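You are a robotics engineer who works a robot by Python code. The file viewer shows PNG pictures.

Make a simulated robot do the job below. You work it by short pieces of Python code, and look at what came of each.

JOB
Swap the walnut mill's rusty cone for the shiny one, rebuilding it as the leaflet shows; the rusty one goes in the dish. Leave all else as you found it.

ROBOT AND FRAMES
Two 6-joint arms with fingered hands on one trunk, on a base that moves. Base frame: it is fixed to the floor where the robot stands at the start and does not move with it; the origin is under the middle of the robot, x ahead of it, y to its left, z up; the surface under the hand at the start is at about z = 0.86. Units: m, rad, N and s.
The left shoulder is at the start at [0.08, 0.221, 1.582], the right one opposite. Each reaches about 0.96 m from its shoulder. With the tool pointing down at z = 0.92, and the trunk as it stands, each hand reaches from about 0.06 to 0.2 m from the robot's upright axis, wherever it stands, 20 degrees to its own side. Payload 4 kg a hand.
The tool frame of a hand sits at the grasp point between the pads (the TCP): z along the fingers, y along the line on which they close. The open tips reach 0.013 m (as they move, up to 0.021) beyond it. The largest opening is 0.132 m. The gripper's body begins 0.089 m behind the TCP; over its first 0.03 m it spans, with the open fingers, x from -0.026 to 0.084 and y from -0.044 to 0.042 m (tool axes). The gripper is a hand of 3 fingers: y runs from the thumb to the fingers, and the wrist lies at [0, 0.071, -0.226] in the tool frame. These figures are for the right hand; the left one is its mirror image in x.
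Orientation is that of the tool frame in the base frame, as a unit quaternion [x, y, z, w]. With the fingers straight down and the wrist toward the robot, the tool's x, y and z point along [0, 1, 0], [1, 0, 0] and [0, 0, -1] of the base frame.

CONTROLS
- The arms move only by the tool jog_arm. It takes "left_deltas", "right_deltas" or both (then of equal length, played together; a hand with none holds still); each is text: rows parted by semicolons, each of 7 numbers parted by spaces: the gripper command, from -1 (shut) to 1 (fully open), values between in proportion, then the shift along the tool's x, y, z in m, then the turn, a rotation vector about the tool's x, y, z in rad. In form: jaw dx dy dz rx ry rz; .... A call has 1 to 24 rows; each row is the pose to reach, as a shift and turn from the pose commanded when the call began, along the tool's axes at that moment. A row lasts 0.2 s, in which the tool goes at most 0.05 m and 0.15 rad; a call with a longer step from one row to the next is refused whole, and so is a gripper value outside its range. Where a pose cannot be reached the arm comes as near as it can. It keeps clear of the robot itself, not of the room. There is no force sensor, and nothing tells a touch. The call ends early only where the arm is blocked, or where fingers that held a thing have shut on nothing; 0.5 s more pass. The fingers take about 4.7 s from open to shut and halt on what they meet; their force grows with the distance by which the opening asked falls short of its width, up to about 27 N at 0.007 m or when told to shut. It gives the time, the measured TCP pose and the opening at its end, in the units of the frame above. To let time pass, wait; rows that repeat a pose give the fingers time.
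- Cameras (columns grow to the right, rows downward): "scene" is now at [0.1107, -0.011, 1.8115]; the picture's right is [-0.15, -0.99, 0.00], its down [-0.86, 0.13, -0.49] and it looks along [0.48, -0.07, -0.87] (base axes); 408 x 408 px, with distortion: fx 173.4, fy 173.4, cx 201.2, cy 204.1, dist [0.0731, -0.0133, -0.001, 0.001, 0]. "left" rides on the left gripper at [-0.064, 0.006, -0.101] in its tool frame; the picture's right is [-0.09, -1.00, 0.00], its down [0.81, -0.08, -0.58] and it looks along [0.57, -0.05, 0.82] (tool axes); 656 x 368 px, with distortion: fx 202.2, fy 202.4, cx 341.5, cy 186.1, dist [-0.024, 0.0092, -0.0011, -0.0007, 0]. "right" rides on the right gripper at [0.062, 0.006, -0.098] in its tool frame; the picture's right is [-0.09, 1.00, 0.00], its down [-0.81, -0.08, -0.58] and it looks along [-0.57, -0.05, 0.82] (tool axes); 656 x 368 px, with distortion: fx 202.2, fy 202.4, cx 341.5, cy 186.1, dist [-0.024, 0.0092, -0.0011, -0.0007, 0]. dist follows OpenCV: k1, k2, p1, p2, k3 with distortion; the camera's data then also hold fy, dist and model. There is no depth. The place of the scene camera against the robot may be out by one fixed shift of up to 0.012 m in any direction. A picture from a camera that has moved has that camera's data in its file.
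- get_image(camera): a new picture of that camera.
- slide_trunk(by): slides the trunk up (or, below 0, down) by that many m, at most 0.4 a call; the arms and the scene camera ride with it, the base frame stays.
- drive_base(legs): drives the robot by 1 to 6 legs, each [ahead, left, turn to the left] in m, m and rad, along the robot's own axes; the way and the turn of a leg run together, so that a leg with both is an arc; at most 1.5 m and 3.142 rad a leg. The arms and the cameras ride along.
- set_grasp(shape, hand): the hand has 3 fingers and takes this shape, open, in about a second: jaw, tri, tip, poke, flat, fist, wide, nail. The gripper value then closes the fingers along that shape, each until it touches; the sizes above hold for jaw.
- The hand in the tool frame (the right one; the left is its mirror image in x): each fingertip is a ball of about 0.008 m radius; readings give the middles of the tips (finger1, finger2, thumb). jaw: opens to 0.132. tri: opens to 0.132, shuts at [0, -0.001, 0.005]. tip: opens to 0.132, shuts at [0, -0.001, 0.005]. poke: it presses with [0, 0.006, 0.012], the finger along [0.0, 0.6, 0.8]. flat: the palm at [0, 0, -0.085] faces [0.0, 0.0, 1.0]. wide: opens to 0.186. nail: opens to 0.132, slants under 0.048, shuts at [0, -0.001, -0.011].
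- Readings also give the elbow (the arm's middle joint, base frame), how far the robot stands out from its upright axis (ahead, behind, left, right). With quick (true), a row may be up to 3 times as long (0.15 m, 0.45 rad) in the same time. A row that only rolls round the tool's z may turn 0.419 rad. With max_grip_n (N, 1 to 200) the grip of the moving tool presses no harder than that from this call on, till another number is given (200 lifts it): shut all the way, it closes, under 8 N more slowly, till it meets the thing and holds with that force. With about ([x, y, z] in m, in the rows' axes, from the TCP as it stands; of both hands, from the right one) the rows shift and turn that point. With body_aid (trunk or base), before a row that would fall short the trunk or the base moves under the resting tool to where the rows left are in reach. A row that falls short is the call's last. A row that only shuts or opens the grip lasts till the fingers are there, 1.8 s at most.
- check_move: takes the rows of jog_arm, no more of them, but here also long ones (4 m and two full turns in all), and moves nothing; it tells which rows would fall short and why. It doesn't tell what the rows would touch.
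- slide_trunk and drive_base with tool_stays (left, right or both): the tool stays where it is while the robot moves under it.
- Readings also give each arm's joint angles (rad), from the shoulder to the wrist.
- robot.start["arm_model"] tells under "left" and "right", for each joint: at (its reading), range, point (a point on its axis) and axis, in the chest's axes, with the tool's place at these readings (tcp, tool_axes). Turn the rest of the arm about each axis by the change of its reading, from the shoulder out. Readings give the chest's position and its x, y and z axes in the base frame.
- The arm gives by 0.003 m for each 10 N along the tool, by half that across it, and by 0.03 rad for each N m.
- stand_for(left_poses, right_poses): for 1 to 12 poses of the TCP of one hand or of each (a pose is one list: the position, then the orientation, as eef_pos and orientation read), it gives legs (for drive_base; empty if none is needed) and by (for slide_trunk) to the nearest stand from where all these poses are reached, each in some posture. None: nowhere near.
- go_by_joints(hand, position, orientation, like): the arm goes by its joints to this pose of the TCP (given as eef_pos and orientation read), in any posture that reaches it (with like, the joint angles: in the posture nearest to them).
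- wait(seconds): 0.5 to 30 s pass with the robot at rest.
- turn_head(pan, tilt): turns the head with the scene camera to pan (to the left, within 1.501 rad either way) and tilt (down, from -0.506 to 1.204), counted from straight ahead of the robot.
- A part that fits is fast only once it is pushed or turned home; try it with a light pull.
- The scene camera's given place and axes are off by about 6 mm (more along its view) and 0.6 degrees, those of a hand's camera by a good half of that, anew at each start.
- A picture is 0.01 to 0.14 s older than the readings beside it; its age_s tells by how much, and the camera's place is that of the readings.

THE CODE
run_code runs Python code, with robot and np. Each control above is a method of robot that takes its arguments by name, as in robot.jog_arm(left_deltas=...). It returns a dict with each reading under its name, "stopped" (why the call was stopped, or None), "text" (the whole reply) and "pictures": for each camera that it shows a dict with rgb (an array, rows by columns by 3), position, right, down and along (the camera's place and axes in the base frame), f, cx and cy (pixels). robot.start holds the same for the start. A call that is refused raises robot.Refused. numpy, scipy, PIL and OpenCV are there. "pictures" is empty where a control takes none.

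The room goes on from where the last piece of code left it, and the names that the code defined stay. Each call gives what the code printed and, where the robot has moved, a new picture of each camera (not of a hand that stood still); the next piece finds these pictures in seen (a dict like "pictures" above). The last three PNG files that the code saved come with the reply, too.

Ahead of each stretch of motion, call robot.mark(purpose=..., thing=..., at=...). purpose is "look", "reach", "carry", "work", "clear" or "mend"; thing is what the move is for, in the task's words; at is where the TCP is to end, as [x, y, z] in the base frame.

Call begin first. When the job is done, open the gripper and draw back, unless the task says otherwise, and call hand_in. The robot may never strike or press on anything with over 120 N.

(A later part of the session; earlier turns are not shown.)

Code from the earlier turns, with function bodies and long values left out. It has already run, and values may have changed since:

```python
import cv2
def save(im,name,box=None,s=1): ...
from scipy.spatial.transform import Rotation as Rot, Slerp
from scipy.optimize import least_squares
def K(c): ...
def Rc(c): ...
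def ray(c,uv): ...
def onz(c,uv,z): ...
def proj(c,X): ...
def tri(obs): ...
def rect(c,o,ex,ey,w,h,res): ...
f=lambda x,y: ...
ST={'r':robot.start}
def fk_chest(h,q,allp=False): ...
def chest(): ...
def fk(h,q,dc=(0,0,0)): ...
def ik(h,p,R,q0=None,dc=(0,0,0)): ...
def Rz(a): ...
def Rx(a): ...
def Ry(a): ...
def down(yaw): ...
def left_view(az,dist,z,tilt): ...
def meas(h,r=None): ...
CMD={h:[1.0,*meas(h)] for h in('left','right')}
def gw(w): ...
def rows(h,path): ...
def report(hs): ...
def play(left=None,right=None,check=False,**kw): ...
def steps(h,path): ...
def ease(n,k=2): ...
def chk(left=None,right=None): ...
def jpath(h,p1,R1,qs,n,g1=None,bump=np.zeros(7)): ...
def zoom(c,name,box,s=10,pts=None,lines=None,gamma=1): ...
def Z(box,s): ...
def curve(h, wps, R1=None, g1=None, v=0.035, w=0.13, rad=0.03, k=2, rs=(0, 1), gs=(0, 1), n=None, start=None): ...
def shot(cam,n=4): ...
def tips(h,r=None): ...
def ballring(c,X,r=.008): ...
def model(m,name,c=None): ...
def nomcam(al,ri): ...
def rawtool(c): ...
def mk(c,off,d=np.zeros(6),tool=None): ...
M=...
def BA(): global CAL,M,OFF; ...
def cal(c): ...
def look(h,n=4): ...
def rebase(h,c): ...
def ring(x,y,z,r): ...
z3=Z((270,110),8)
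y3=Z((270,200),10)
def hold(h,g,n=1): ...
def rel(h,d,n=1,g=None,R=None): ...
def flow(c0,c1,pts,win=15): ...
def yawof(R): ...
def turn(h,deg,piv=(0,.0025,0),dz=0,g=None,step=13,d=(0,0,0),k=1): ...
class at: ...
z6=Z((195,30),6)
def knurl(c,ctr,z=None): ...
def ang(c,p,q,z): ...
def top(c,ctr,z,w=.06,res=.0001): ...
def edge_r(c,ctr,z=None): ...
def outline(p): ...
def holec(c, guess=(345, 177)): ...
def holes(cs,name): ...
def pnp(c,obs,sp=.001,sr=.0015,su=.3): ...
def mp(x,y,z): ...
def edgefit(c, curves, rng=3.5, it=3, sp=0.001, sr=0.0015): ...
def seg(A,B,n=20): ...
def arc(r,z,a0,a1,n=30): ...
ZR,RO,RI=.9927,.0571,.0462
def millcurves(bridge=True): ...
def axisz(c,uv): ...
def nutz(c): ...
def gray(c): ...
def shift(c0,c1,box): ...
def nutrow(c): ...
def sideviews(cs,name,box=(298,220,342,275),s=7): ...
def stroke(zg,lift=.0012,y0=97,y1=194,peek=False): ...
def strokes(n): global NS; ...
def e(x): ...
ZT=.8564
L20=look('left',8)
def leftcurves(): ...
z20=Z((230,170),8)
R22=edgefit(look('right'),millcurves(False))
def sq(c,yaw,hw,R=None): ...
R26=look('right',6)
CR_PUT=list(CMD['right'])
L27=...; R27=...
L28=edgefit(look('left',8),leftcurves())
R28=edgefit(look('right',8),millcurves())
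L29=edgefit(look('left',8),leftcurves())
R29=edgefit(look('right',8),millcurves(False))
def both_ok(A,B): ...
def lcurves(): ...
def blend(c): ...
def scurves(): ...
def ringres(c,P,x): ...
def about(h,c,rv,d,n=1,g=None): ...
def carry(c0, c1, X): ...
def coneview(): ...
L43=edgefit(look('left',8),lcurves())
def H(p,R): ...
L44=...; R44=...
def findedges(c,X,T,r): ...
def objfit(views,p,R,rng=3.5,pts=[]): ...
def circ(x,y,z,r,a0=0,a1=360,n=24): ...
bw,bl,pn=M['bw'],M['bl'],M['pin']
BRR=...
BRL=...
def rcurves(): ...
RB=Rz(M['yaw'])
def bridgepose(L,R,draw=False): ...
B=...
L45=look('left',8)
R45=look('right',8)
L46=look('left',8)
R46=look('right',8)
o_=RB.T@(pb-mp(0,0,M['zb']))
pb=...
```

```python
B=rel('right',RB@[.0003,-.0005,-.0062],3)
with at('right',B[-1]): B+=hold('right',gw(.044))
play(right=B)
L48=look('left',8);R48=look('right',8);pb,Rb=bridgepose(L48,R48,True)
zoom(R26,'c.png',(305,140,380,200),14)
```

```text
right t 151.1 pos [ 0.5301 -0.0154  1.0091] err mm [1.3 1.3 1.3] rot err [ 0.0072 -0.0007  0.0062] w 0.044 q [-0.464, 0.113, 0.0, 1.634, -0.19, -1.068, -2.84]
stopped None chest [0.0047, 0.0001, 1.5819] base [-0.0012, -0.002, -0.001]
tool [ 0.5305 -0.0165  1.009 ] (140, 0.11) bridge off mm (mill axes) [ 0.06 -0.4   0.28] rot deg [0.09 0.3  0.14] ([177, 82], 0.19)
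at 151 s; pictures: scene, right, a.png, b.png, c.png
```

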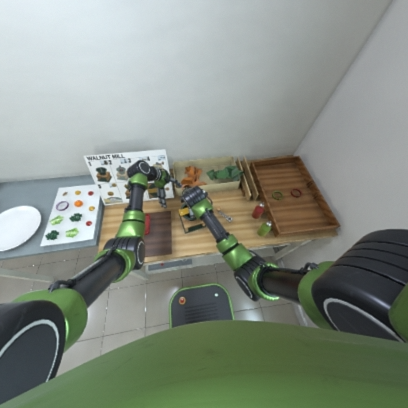

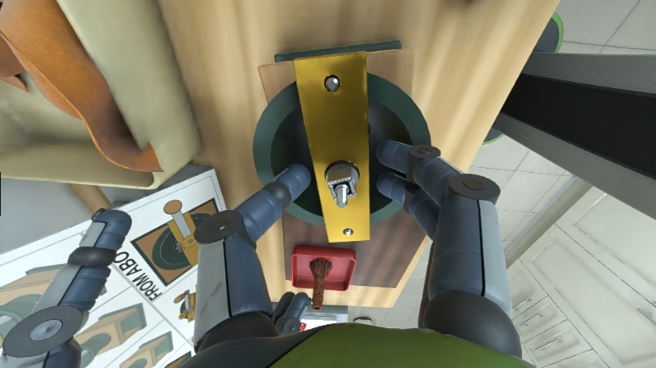

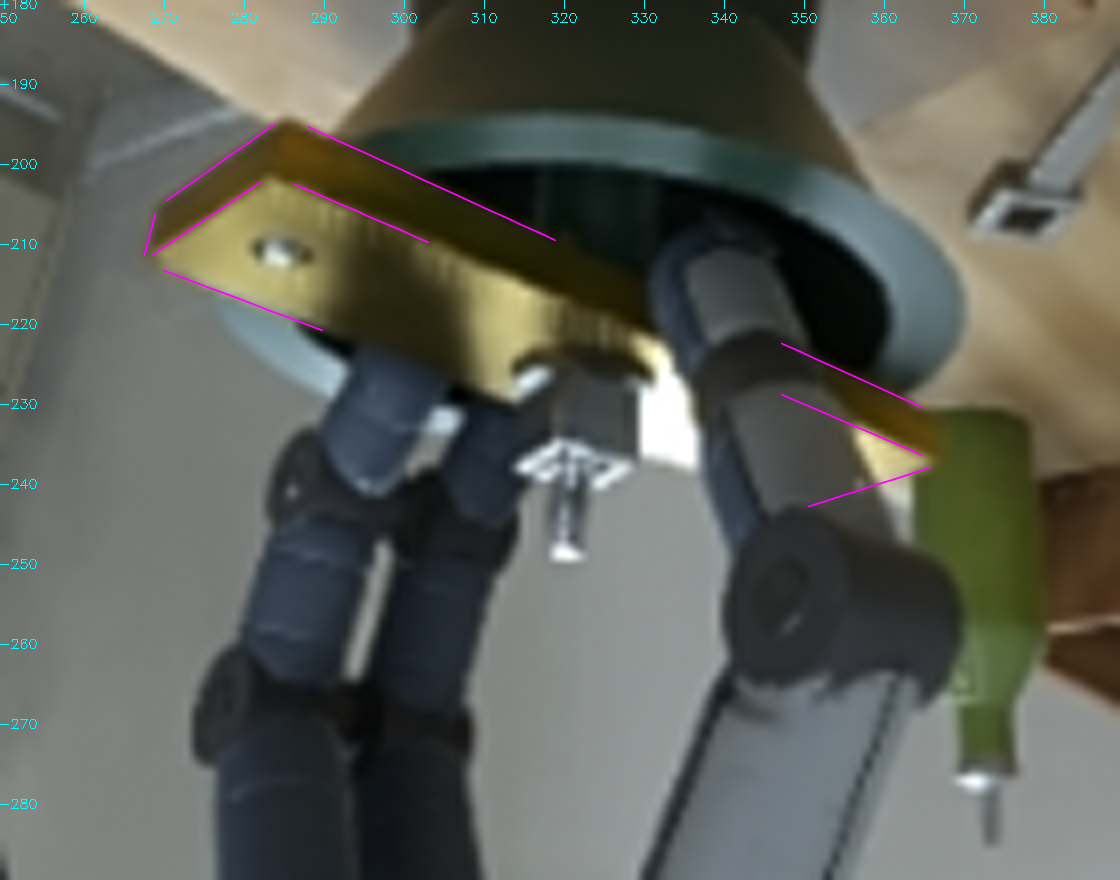

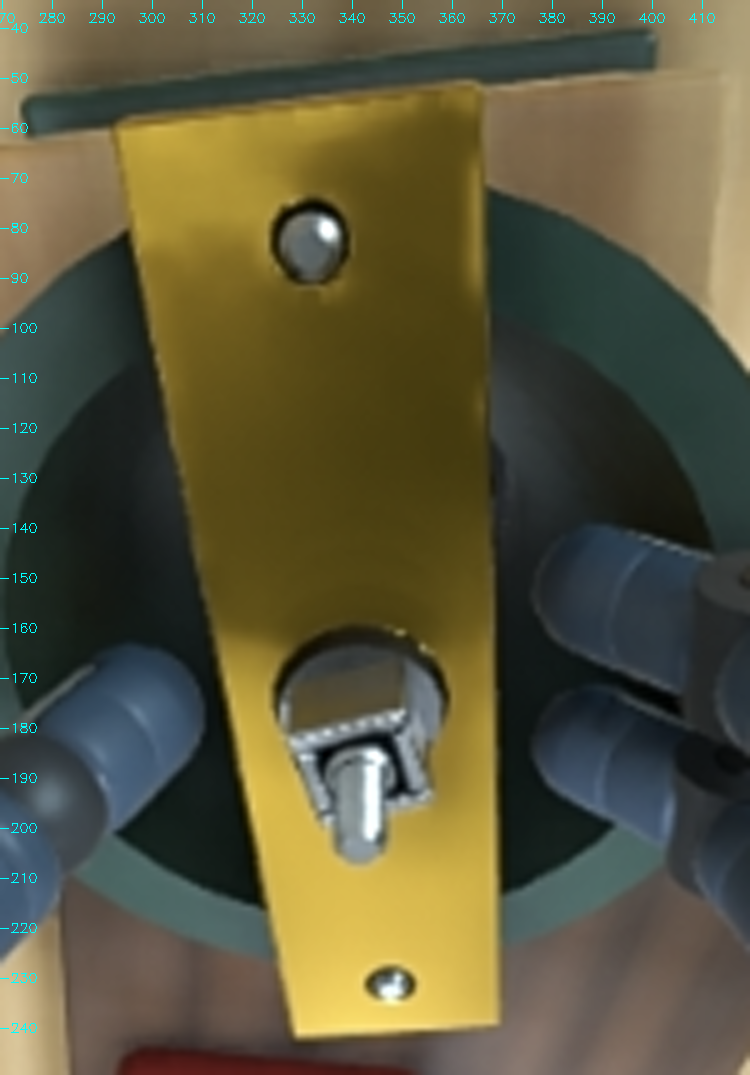

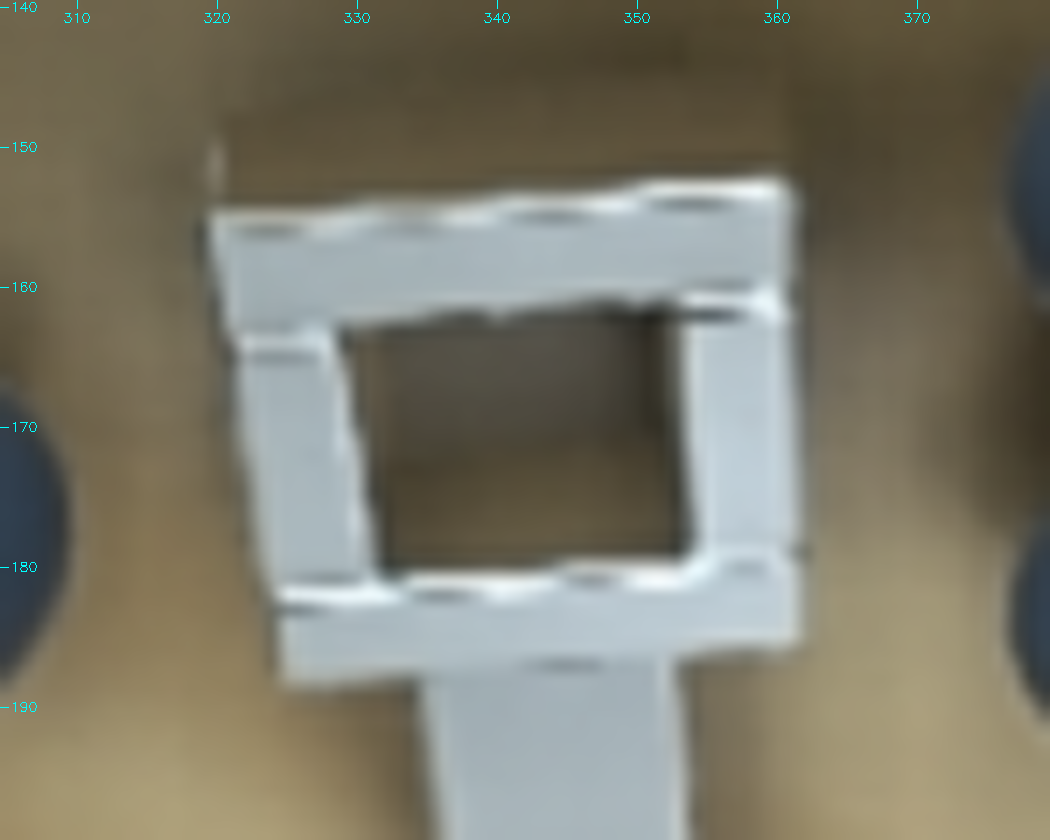

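```python
zoom(L43,'a.png',(465,105,530,200),11,gamma=.8); L48=edgefit(L48,leftcurves()); zoom(L48,'b.png',(360,170,415,220),16,gamma=.8)
R48=edgefit(R48,rcurves()); zoom(R48,'c.png',(315,155,370,212),16,lines=[sq(mp(0,0,1.016),18.6,.0065)])
```

```text
at 151 s; pictures: a.png, b.png, c.png
```

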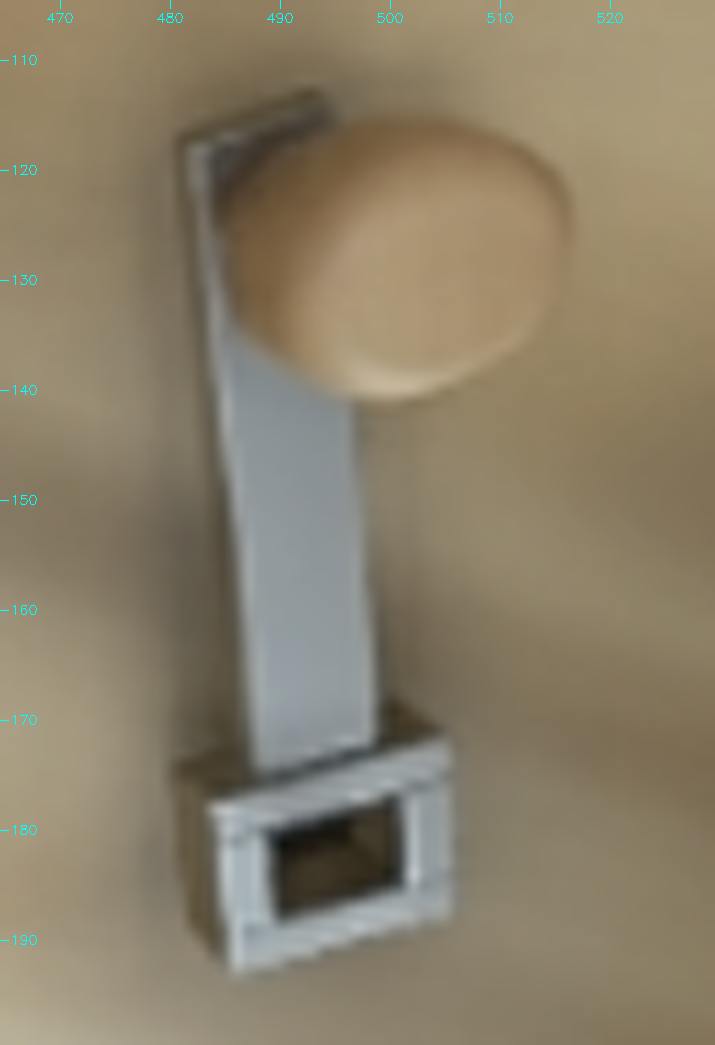

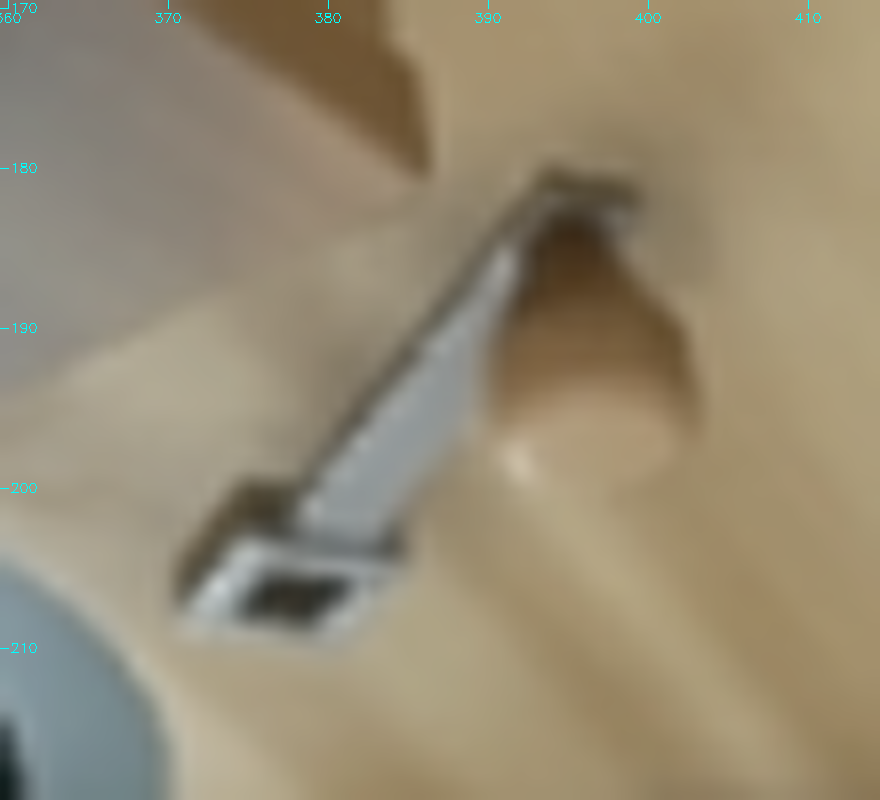

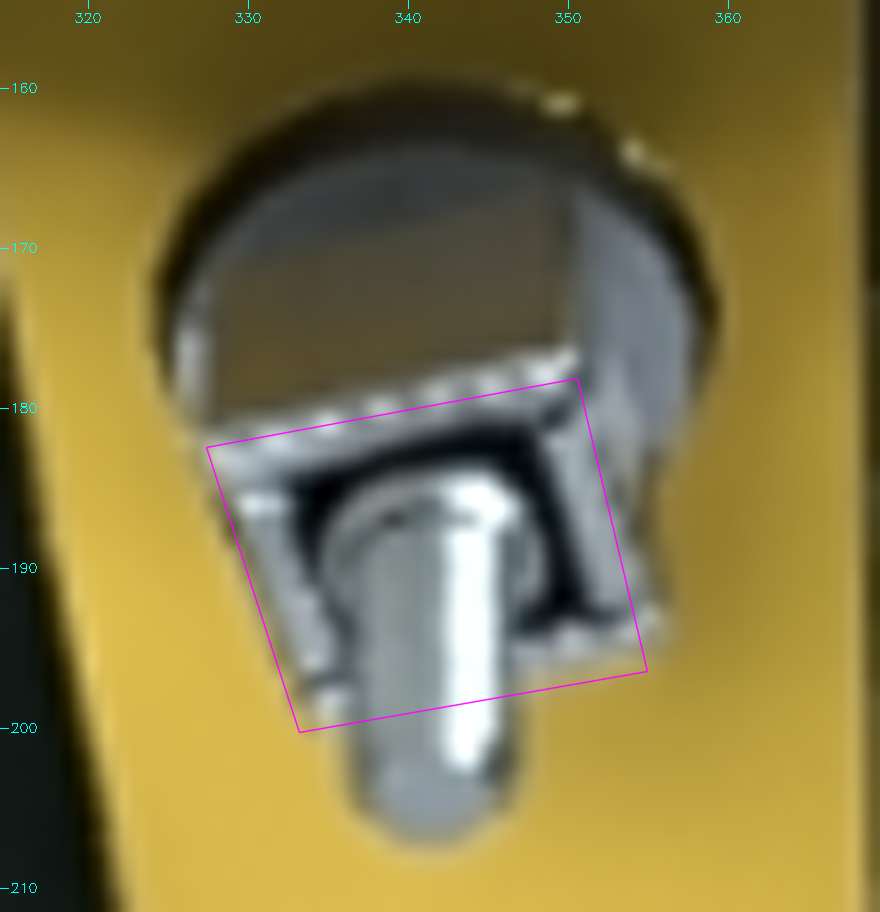

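```python
q1=Z((465,105),11);q2=Z((360,170),16);q3=Z((305,140),14);q4=Z((315,155),16);q6=Z((270,110),6);q7=Z((270,110),7)
Q=onz(R48,[q4(208,432),q4(577,346),q4(672,640),q4(320,720)],1.016);print('square',Q.mean(0)-mp(0,0,1.016),[ (np.linalg.norm(d).round(4),(np.degrees(np.arctan2(d[1],d[0]))%90).round(1)) for d in Q-np.roll(Q,1,0)])
# crank frame: x along the arm, origin on the hub's top
def cm(s,n):
    hw,iw,za,le,aw,kx,kz=s
    return {'h--':[-hw,-hw,0],'h-+':[-hw,hw,0],'h++':[hw,hw,0],'h+-':[hw,-hw,0],'i--':[-iw,-iw,0],'i-+':[-iw,iw,0],'i++':[iw,iw,0],'i+-':[iw,-iw,0],'e+':[le,aw,za],'e-':[le,-aw,za],'k':[kx,0,kz],'c':[0,0,0]}[n]
TB_=[(R26,'h--',q3(207,214)),(R26,'h-+',q3(795,176)),(R26,'h++',q3(803,644)),(R26,'h+-',q3(281,688)),(R26,'i--',q3(335,328)),(R26,'i-+',q3(680,298)),(R26,'i++',q3(698,555)),(R26,'i+-',q3(382,582)),(R26,'k',q6(496,1012)),
(L43,'h++',q1(210,803)),(L43,'h+-',q1(452,736)),(L43,'h--',q1(454,917)),(L43,'h-+',q1(232,975)),(L43,'e+',q1(190,148)),(L43,'e-',q1(332,100)),(L43,'k',q1(440,290)),
(L48,'c',q2(292,598)),(L48,'k',q2(600,442)),(L48,'e+',q2(545,197)),(L48,'e-',q2(642,215))]
SE=[(R22,'h--',q7(332,345)),(R22,'h-+',q7(628,320)),(R22,'h++',q7(638,558)),(R22,'h+-',q7(369,580)),(R22,'i--',q7(402,400)),(R22,'i-+',q7(572,388)),(R22,'i++',q7(580,515)),(R22,'i+-',q7(420,527)),(R22,'k',q7(563,1200)),(edgefit(L20,leftcurves()),'k',z20(218,465)),(edgefit(L20,leftcurves()),'c',z20(733,559))]
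def pose6(x): return x[:3],Rot.from_euler('ZYX',x[3:6],degrees=True).as_matrix()
def ores(O,x,s):
    p,R=pose6(x); return np.ravel([proj(c,p+R@cm(s,n))-uv for c,n,uv in O])
f_=lambda x:np.r_[ores(TB_,x[:6],x[12:]),ores(SE,x[6:12],x[12:]),x[5]*2,x[10]*2,x[11]*2]
s=least_squares(f_,[.509,-.235,.868,40,3,0,.531,-.017,1.0165,86,0,0,.0127,.0073,-.003,.094,.007,.085,.022],x_scale='jac');print(s.x,s.fun.round(1))
CS=s.x[12:];CT=s.x[:6]
print('R26 tool',R26['tool'][0],'hub in tool',R26['tool'][1].T@(CT[:3]-R26['tool'][0]))
```

```text
square [-0.0003 -0.001   0.    ] [(np.float64(0.0133), np.float64(21.5)), (np.float64(0.013), np.float64(21.6)), (np.float64(0.0131), np.float64(22.4)), (np.float64(0.0133), np.float64(22.3))]
[ 0.5083 -0.2342  0.8653 40.3159 -0.7226 -0.0325  0.5318 -0.0163  1.0161
 85.1753  0.2291 -0.0481  0.0127  0.0072 -0.0098  0.0923  0.0068  0.0859
  0.0223] [ 0.2  0.1  0.1 -0.9  1.   0.2  0.8  0.1  1.2 -0.9 -0.2 -0.7 -0.1  0.5
  0.6  0.3  0.2 -0.3  1.8  0.2  1.2 -0.   1.3 -1.4  1.  -1.1  0.3  0.1
  0.1 -0.2  0.3 -1.1  0.5  0.5 -0.2  0.3 -0.2 -0.2 -0.2 -0.1 -0.1  0.1
  0.1  0.4 -0.1  0.4  0.5 -0.2  0.1 -0.6 -0.6 -0.6 -0.4  0.5  0.4  0.3
 -0.7 -1.1 -0.7  1.2 -0.2 -0.6 -0.1  0.5 -0.1]
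R26 tool [ 0.5088 -0.2337  0.8775] hub in tool [ 0.0008 -0.0001  0.0122]
at 151 s; pictures: none, as the robot has not moved
```

```python
S6=[(CAL['R6'],'e-',z6(66,655)),(CAL['R6'],'h+-',z3(451,298)),(CAL['R6'],'h--',z3(775,340)),(CAL['L6'],'e+',y3(1052,515)),(CAL['L6'],'k',y3(992,743)),(CAL['L6'],'h-+',y3(520,350)),(CAL['L6'],'h++',y3(676,388))]
def f_(x):
    s=x[18:25]; dl=x[25:28]
    TA=[o for o in TB_ if o[0] is R26];TO=[o for o in TB_ if o[0] is not R26]
    return np.r_[ores(TA,x[:6],s),ores(TO,x[:6]+np.r_[dl,0,0,0],s),ores(SE,x[6:12],s),ores(S6,x[12:18],s),x[5],x[11],x[17],dl/.002,(s[2]+.0038)/.0005]
s=least_squares(f_,[.509,-.235,.868,40,3,0,.531,-.017,1.0165,86,0,0,.531,-.017,1.0165,-81,0,0,.0127,.0073,-.0038,.094,.007,.085,.022,0,0,0],x_scale='jac');print(s.x[:18].reshape(3,6),s.x[18:],s.fun.round(1))
CS=s.x[18:25];CT=s.x[:6]
print('R26 tool',R26['tool'][0],yawof(R26['tool'][1]),'hub in tool',R26['tool'][1].T@(CT[:3]-R26['tool'][0]),R26['tool'][1].T@pose6(CT)[1])
print('R22 hub in tool',R22['tool'][1].T@(s.x[6:9]-R22['tool'][0]))
```

```text
[[  0.5088  -0.2341   0.8648  39.906    2.1813  -0.2297]
 [  0.5318  -0.0165   1.0164  85.0708   3.7366  -0.1831]
 [  0.532   -0.0171   1.0154 -79.7746   2.7391   0.1621]] [ 0.0129  0.0074 -0.0038  0.0935  0.0065  0.0848  0.0271 -0.0017  0.0003
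 -0.    ] [-0.4  0.5  0.2 -0.3  0.7  0.1  0.2 -0.2  0.7 -0.6 -0.3 -0.3 -0.4  0.5
  0.1  0.2 -0.7  0.1  0.3  0.2  0.   0.1  0.6 -0.7 -0.1 -0.3  0.4  0.1
 -0.2  0.  -0.3 -0.5 -0.1  0.4 -0.6  0.3 -0.2 -0.  -0.4  0.  -0.6  0.4
  0.7  0.7  0.2 -0.1  0.3 -0.6 -0.1 -0.4 -0.3 -0.4 -0.3  0.2  0.2  0.1
 -0.8 -1.1 -0.9  0.9 -0.2 -0.3 -0.1 -0.3  0.1  0.3 -0.5  0.2  0.2 -0.1
  0.2 -0.  -1.3 -1.   0.2  0.9 -0.2 -0.2  0.2 -0.9  0.2 -0.   0.1]
R26 tool [ 0.5088 -0.2337  0.8775] 130.29934232220327 hub in tool [ 0.0004 -0.0004  0.0127] [[-0.9989 -0.0067 -0.047 ]
 [-0.0069  1.      0.0058]
 [ 0.047   0.0062 -0.9989]]
R22 hub in tool [-0.0002 -0.0017  0.0093]
at 151 s; pictures: none, as the robot has not moved
```

```python
p=CMD['right'][1]; RT=CR_PUT[2]@Rx(-1.5); T=CR_PUT[1]+[0,0,-.0015]
B=curve('right',[p+[0,0,.065],[T[0],T[1],1.04],T+[0,0,.010]],RT,gw(.040),v=.04,rad=.05,rs=(.15,.8),gs=(.3,.8))
with at('right',B[-1]): B+=rel('right',[0,0,-.010],3)
r=robot.check_move(right_deltas=rows('right',B))['text'];print(r,steps('right',B));print(np.array([b[1] for b in B]))
if 'every row' in r:
    robot.mark(purpose='reach',thing="the mill's crank",at=[.509,-.234,.875])
    play(right=B)
    R50=look('right',8);L50=look('left',8);print(R50['tool'][0],shift(R26,R50,(315,148,367,192)),ST['r']['right_fingertips'])
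    zoom(R50,'b.png',(290,125,400,215),10);zoom(L50,'a.png',(345,175,415,235),14,gamma=.8)
```

```text
every row is in reach
right fingertips at the last pose, as now bent (base frame): [[0.48, -0.219, 0.872], [0.498, -0.203, 0.872], [0.529, -0.257, 0.871]] (np.float64(0.03138197517764765), 0.1260286027988853)
[[ 0.5288 -0.0167  1.0183]
 [ 0.5288 -0.0167  1.0392]
 [ 0.5271 -0.0318  1.064 ]
 [ 0.5238 -0.0626  1.0658]
 [ 0.5204 -0.0935  1.0613]
 [ 0.517  -0.1244  1.0566]
 [ 0.5137 -0.1552  1.052 ]
 [ 0.5103 -0.1861  1.0473]
 [ 0.5072 -0.215   1.0364]
 [ 0.5053 -0.2322  1.011 ]
 [ 0.505  -0.235   0.9798]
 [ 0.505  -0.235   0.9485]
 [ 0.505  -0.235   0.9171]
 [ 0.505  -0.235   0.8962]
 [ 0.505  -0.235   0.8857]
 [ 0.505  -0.235   0.8824]
 [ 0.505  -0.235   0.879 ]
 [ 0.505  -0.235   0.8757]]
right t 155.1 pos [ 0.5086 -0.2341  0.8754] err mm [ 3.6  0.9 -0.3] rot err [ 0.0005 -0.003   0.0023] w 0.042 q [-0.094, 0.052, 0.0, 1.321, -0.634, -1.042, -1.939]
stopped None chest [0.0049, -0.0005, 1.5819] base [-0.0012, -0.002, -0.001]
[ 0.5088 -0.2338  0.8751] [-0.5356  1.3573] [[0.012, 0.0278, 0.0056], [-0.0118, 0.0284, 0.0049], [0.0, -0.0289, 0.0046]]
at 155 s; pictures: scene, right, b.png, a.png
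```

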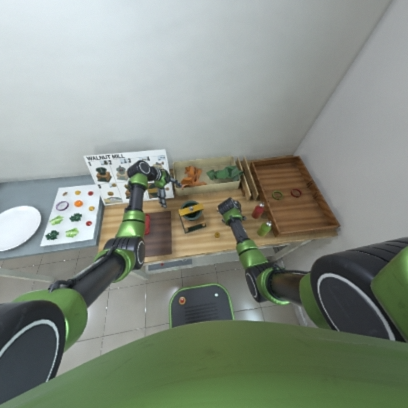

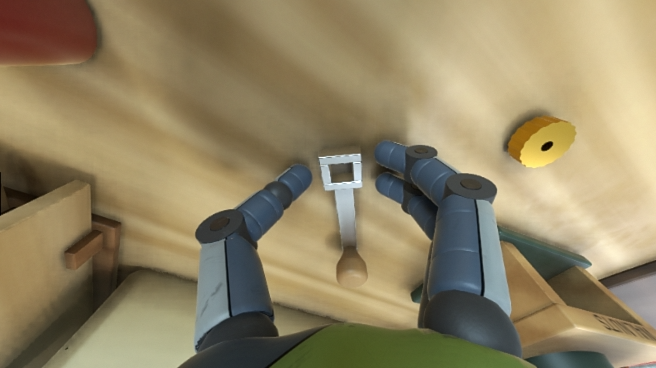

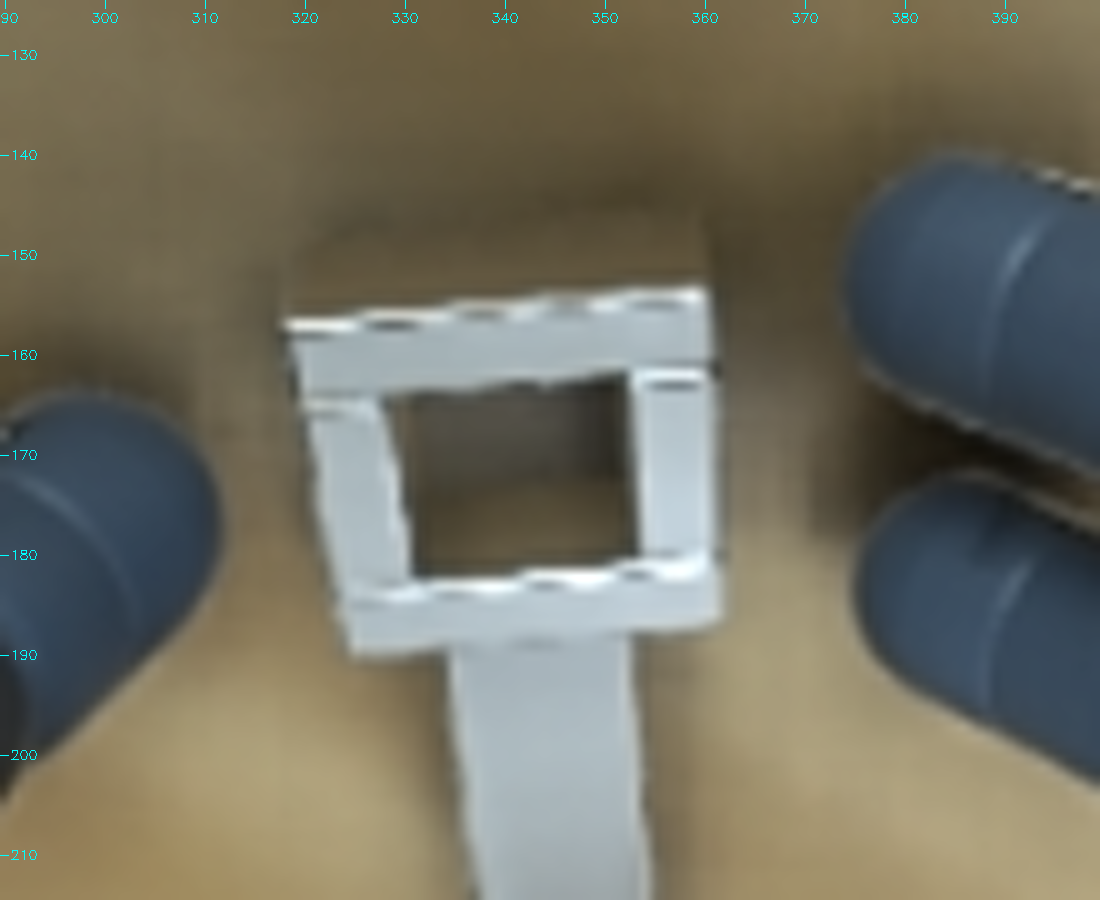

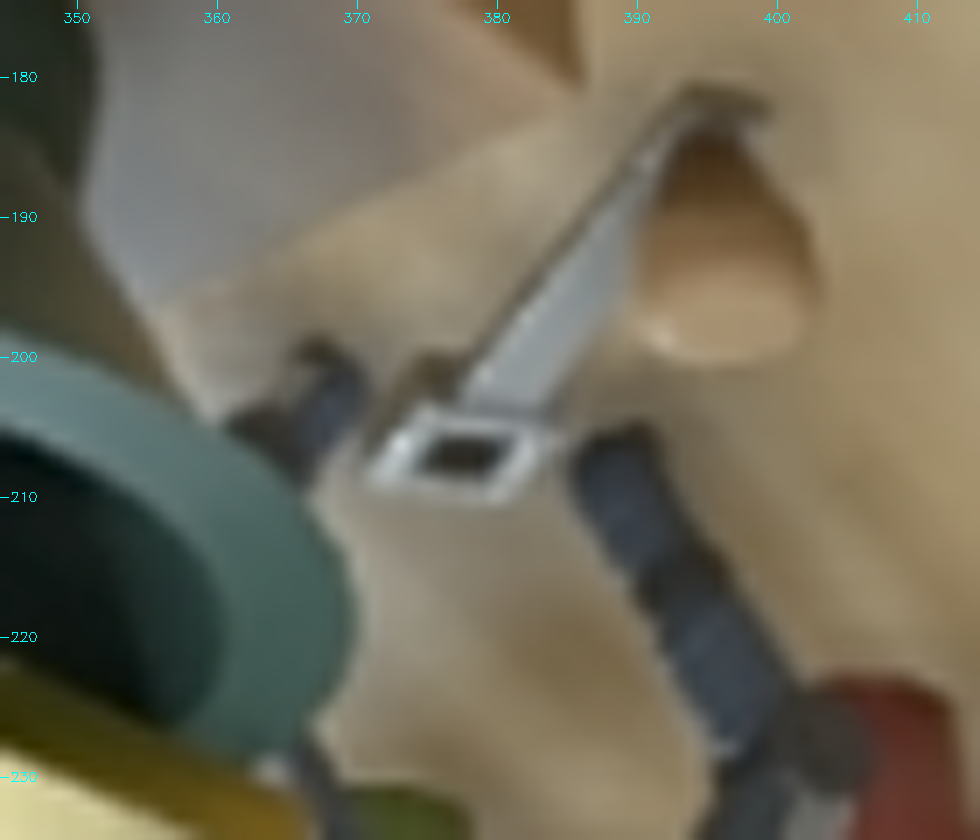

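```python
B=rel('right',-RT[:,1]*.0008+[0,0,-.0025],1,g=gw(.032))
play(right=B)
R51=look('right',8);print(R51['tool'][0],shift(R50,R51,(322,150,358,192)))
play(right=hold('right',-1),max_grip_n=22)
R52=look('right',8);print(R52['tool'][0],shift(R50,R52,(326,150,356,192)),ST['r']['right_fingertips'])
zoom(R51,'a.png',(290,125,400,215),8);zoom(R52,'b.png',(290,125,400,215),8)
```

```text
right t 155.8 pos [ 0.5085 -0.2356  0.8742] err mm [3. 0. 1.] rot err [ 0.0005 -0.003   0.0023] w 0.0317 q [-0.093, 0.054, 0.0, 1.312, -0.635, -1.037, -1.937]
stopped None chest [0.0048, -0.0004, 1.5819] base [-0.0012, -0.002, -0.001]
[ 0.5089 -0.2354  0.8734] [1.4752 1.9619]
right t 156.6 pos [ 0.5088 -0.2354  0.8744] err mm [3.3 0.2 1.2] rot err [ 0.0005 -0.003   0.0023] w 0.0267 q [-0.093, 0.054, 0.0, 1.312, -0.635, -1.037, -1.937]
stopped None chest [0.0048, -0.0005, 1.5819] base [-0.0012, -0.002, -0.001]
[ 0.5092 -0.2352  0.8736] [3.4027 1.9187] [[0.0115, 0.0205, 0.0047], [-0.0119, 0.0195, 0.0041], [0.0003, -0.0181, 0.0011]]
at 157 s; pictures: scene, right, a.png, b.png
```

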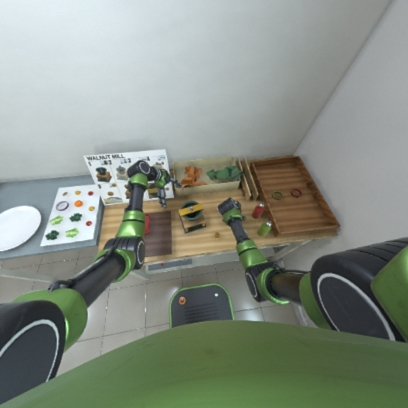

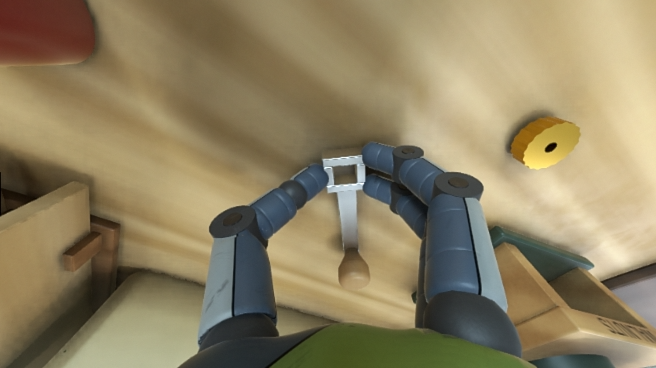

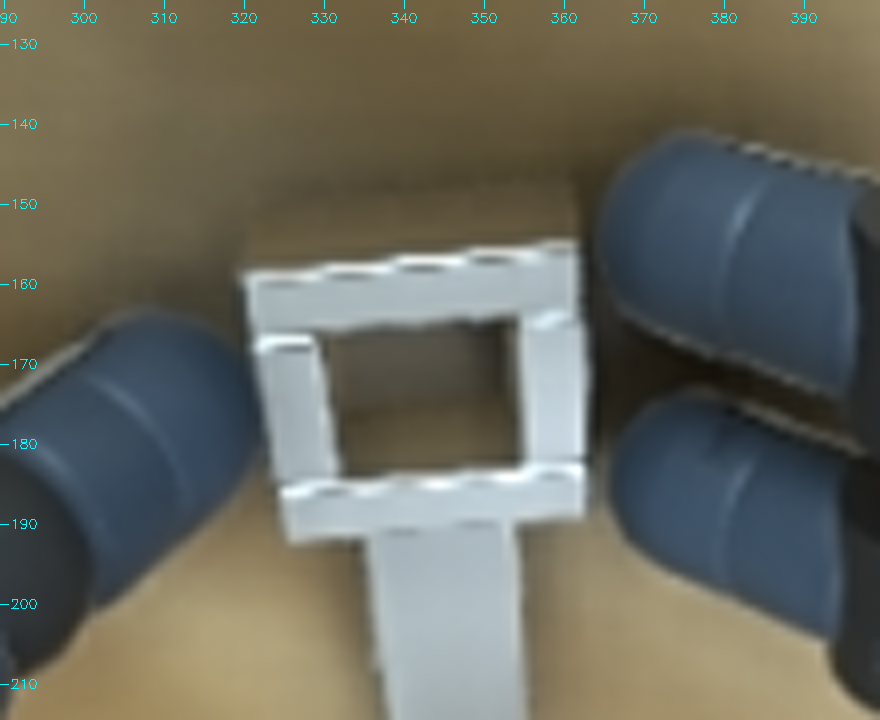

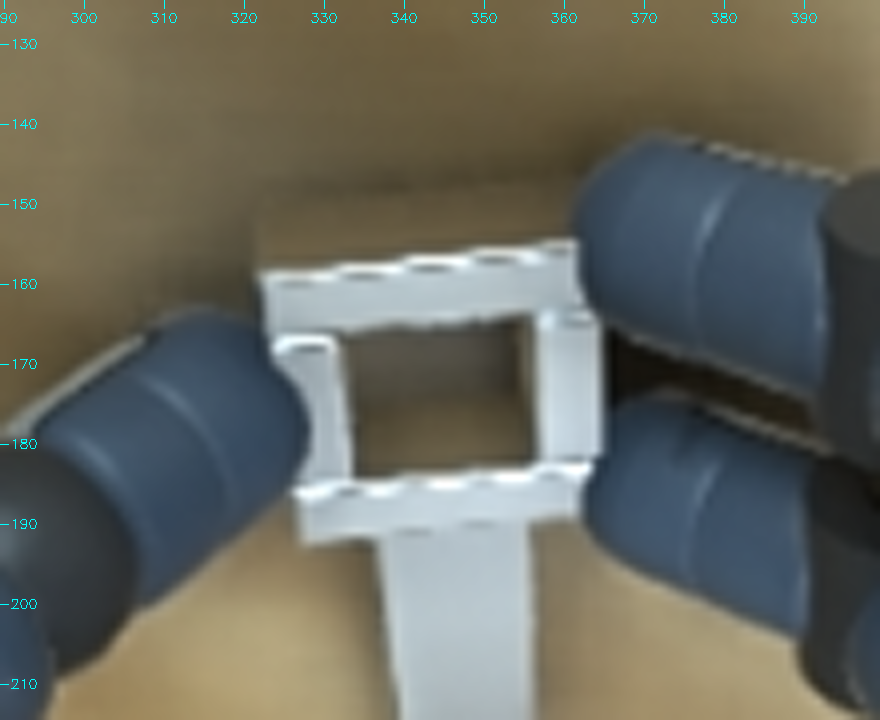

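```python
robot.mark(purpose='carry',thing="the mill's crank",at=[.531,-.017,1.025])
play(right=rel('right',[0,0,.016],4))
R53=look('right',8);L53=look('left',8);print(R53['tool'][0],shift(R52,R53,(330,150,356,192)),ST['r']['right_fingertips'])
zoom(R53,'b.png',(290,125,400,295),7);zoom(L53,'a.png',(345,175,415,235),14,gamma=.8)
```

```text
right t 158.0 pos [ 0.5089 -0.2341  0.8895] err mm [3.4 1.5 0.3] rot err [ 0.0005 -0.003   0.0023] w 0.0265 q [-0.094, 0.042, 0.0, 1.374, -0.62, -1.077, -1.969]
stopped None chest [0.0049, -0.0006, 1.5819] base [-0.0012, -0.002, -0.001]
[ 0.5087 -0.2344  0.8885] [-0.5579  0.0195] [[0.012, 0.0188, 0.0047], [-0.0119, 0.0195, 0.0041], [0.0003, -0.0181, 0.0011]]
at 158 s; pictures: scene, right, b.png, a.png
```

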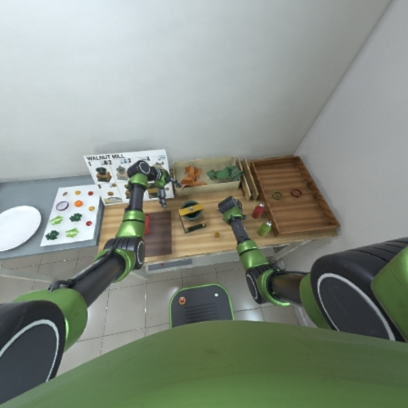

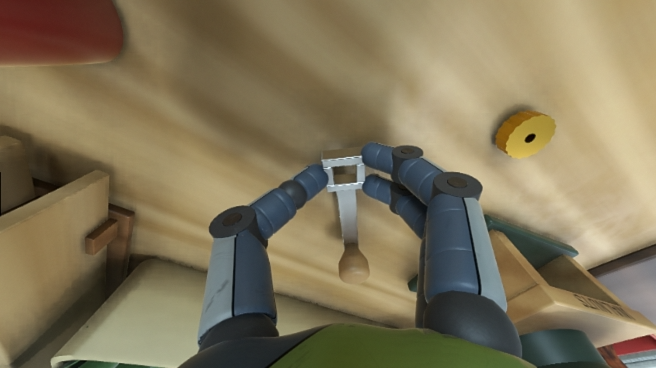

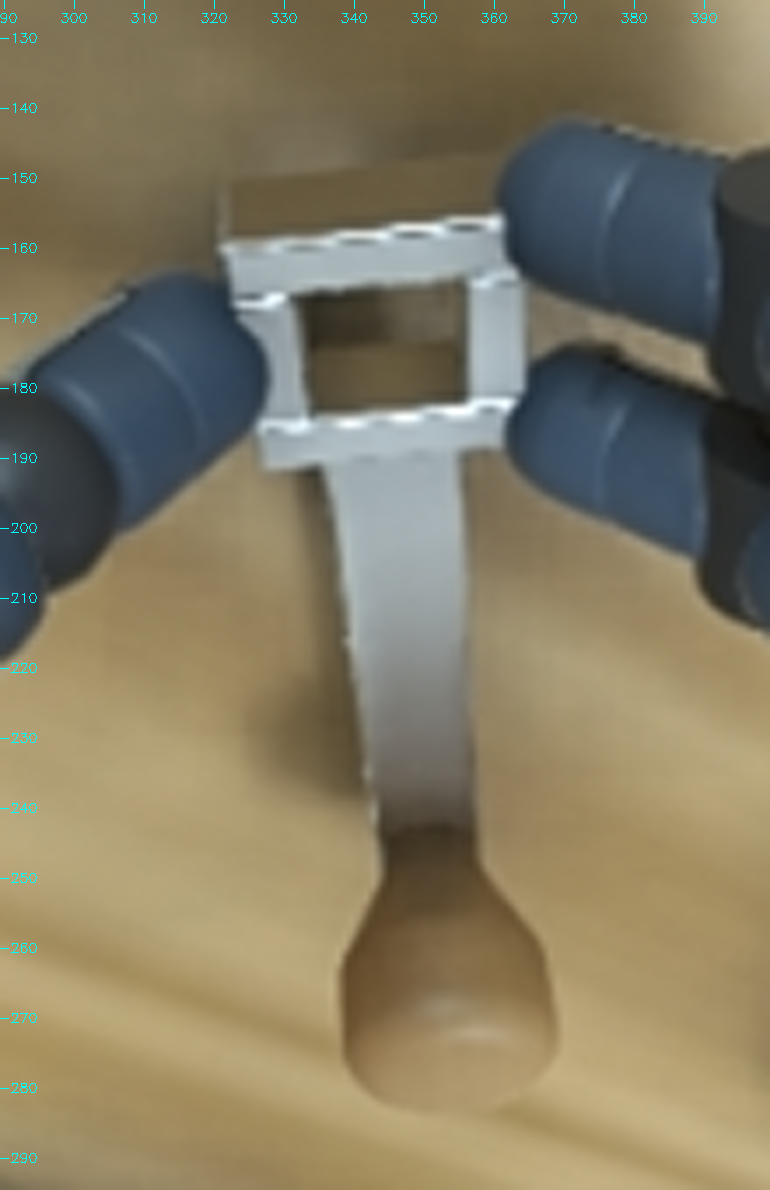

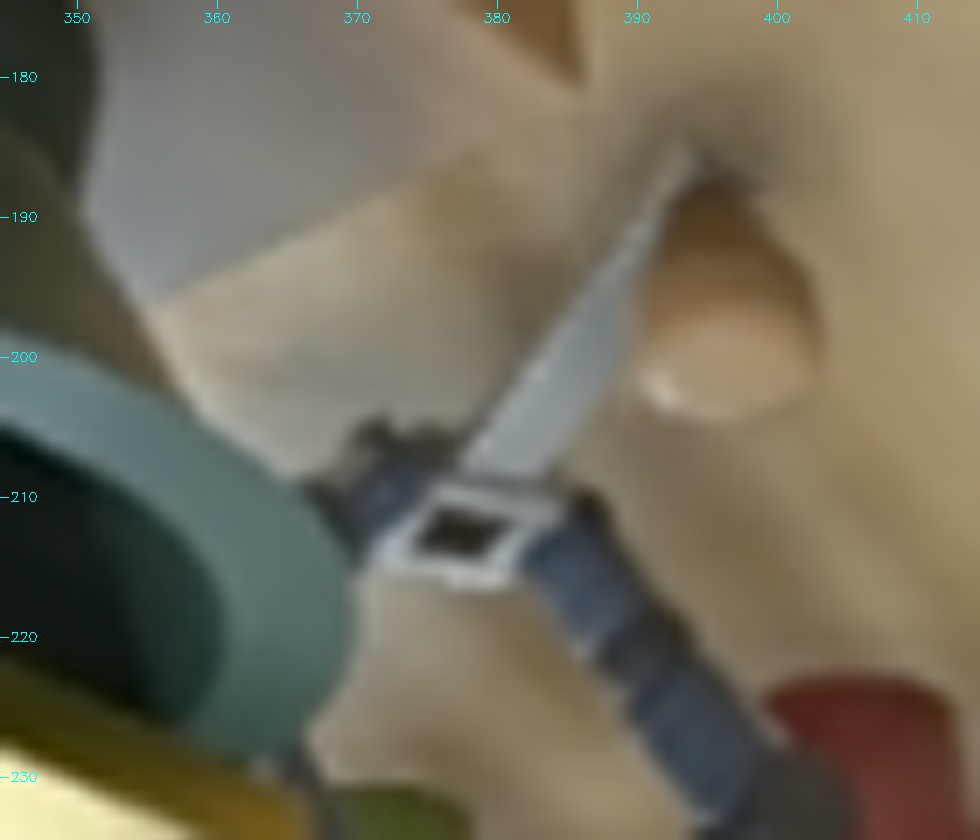

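```python
ST['r']=robot.wait(seconds=1.5)
R54=look('right',8);print(shift(R53,R54,(330,150,356,192)),shift(R53,R54,(334,245,374,290)))
q8=Z((290,125),7)
O=[(R53,'h--',q8(220,243)),(R53,'h+-',q8(266,471)),(R53,'i--',q8(296,296)),(R53,'i-+',q8(468,277)),(R53,'i++',q8(470,402)),(R53,'i+-',q8(309,418)),(R53,'k',q8(452,1072)),(L53,'c',Z((345,175),14)(462,533)),(L53,'k',Z((345,175),14)(732,382))]
s=least_squares(lambda x:np.r_[ores(O[:7],x,CS),ores(O[7:],x[:6]+np.r_[x[6:],0,0,0],CS),x[6:]/.003],np.r_[CT+[0,0,.015,0,3,0],0,0,0],x_scale='jac');print(s.x,s.fun.round(1))
pc,Rcr=pose6(s.x); CRH=(R53['tool'][1].T@(pc-R53['tool'][0]),R53['tool'][1].T@Rcr);print(CRH)
Rw=Rot.from_euler('ZYX',[22,1.0,0],degrees=True).as_matrix()@CRH[1].T
Tw=mp(0,0,1.048)-Rw@CRH[0];print(Tw,ik('right',Tw,Rw),ik('right',Tw+[0,0,.03],Rw))
```

```text
[ 0.0186 -0.0487] [0.0052 0.0022]
[ 0.5077 -0.2333  0.8796 39.4221  5.8726 -1.1925 -0.0015  0.0002  0.0005] [ 0.3  0.2 -0.6 -0.2 -0.1 -0.6 -0.4 -0.3  0.1  0.5  0.6  0.3  0.1  0.1
  0.2  0.4  0.1 -0.5 -0.5  0.1  0.2]
(array([0.0001, 0.0013, 0.0089]), array([[-0.9945, -0.0095, -0.1045],
       [-0.0143,  0.9989,  0.0448],
       [ 0.104 ,  0.046 , -0.9935]]))
[ 0.5312 -0.0186  1.0568] (array([-0.5487,  0.2816,  0.    ,  1.5501, -0.6781, -1.8024, -1.558 ]), np.float64(2.280779247918746e-12)) (array([-0.5487,  0.2972,  0.    ,  1.6168, -0.6921, -1.8661, -1.6119]), np.float64(5.739840542524524e-14))
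at 159 s; pictures: scene
```

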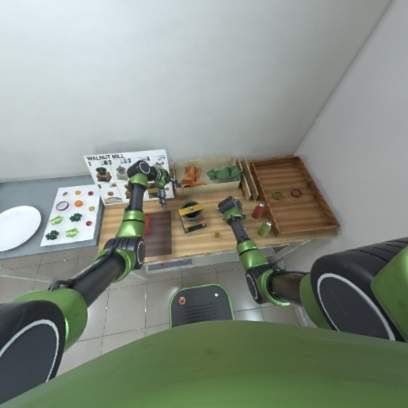

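```python
Rwc=Rot.from_rotvec([-.005,.004,-.003]).as_matrix()@Rw; Twc=Tw-[.002,.001,.003]; p=CMD['right'][1]
B=curve('right',[[p[0],p[1],1.05],Twc+[0,0,.022],Twc],Rwc,v=.032,rad=.06,rs=(.15,.8),k=3)
r=robot.check_move(right_deltas=rows('right',B))['text'];print(r,steps('right',B));print(np.array([b[1] for b in B]))
if 'every row' in r:
    play(right=B)
    def ncurves(): return [arc(RO,ZR,115,245,60),arc(RI,ZR,120,240,50),seg(mp(-.0634,-.055,ZT),mp(-.0634,.055,ZT),30),seg(mp(-.014,-bl,M['zb']),mp(.014,-bl,M['zb']),10)]
    L55=edgefit(look('left',8),leftcurves());R55=edgefit(look('right',8),ncurves());print(R55['tool'][0],R55['res'],L55['res'],shift(R53,R55,(330,156,356,192)))
    zoom(L55,'a.png',(280,200,410,300),9); zoom(R55,'b.png',(290,115,400,295),7,lines=[outline('br')])
```

```text
every row is in reach
right fingertips at the last pose, as now bent (base frame): [[0.513, -0.006, 1.05], [0.535, 0.003, 1.053], [0.539, -0.036, 1.052]] (np.float64(0.031107359169547877), 0.040728026687010255)
[[ 0.5055 -0.2356  0.897 ]
 [ 0.5055 -0.2356  0.9125]
 [ 0.5055 -0.2356  0.9358]
 [ 0.5055 -0.2356  0.9669]
 [ 0.5056 -0.2352  0.998 ]
 [ 0.5065 -0.2271  1.0278]
 [ 0.5089 -0.205   1.0489]
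 [ 0.5121 -0.1754  1.0572]
 [ 0.5155 -0.1447  1.0609]
 [ 0.5189 -0.1139  1.0645]
 [ 0.5222 -0.0832  1.0682]
 [ 0.5256 -0.0525  1.0712]
 [ 0.5281 -0.0293  1.0707]
 [ 0.5292 -0.0196  1.0616]
 [ 0.5292 -0.0196  1.0538]]
right t 163.0 pos [ 0.5314 -0.0197  1.0558] err mm [ 2.2 -0.1  2. ] rot err [ 0.0031 -0.0017  0.0066] w 0.0265 q [-0.55, 0.274, 0.0, 1.566, -0.681, -1.805, -1.566]
stopped None chest [0.0051, 0.0002, 1.5819] base [-0.0012, -0.002, -0.001]
[ 0.5303 -0.0207  1.0546] (150, 0.11) (139, 0.21) [-0.1043  0.2785]
at 163 s; pictures: scene, right, a.png, b.png
```

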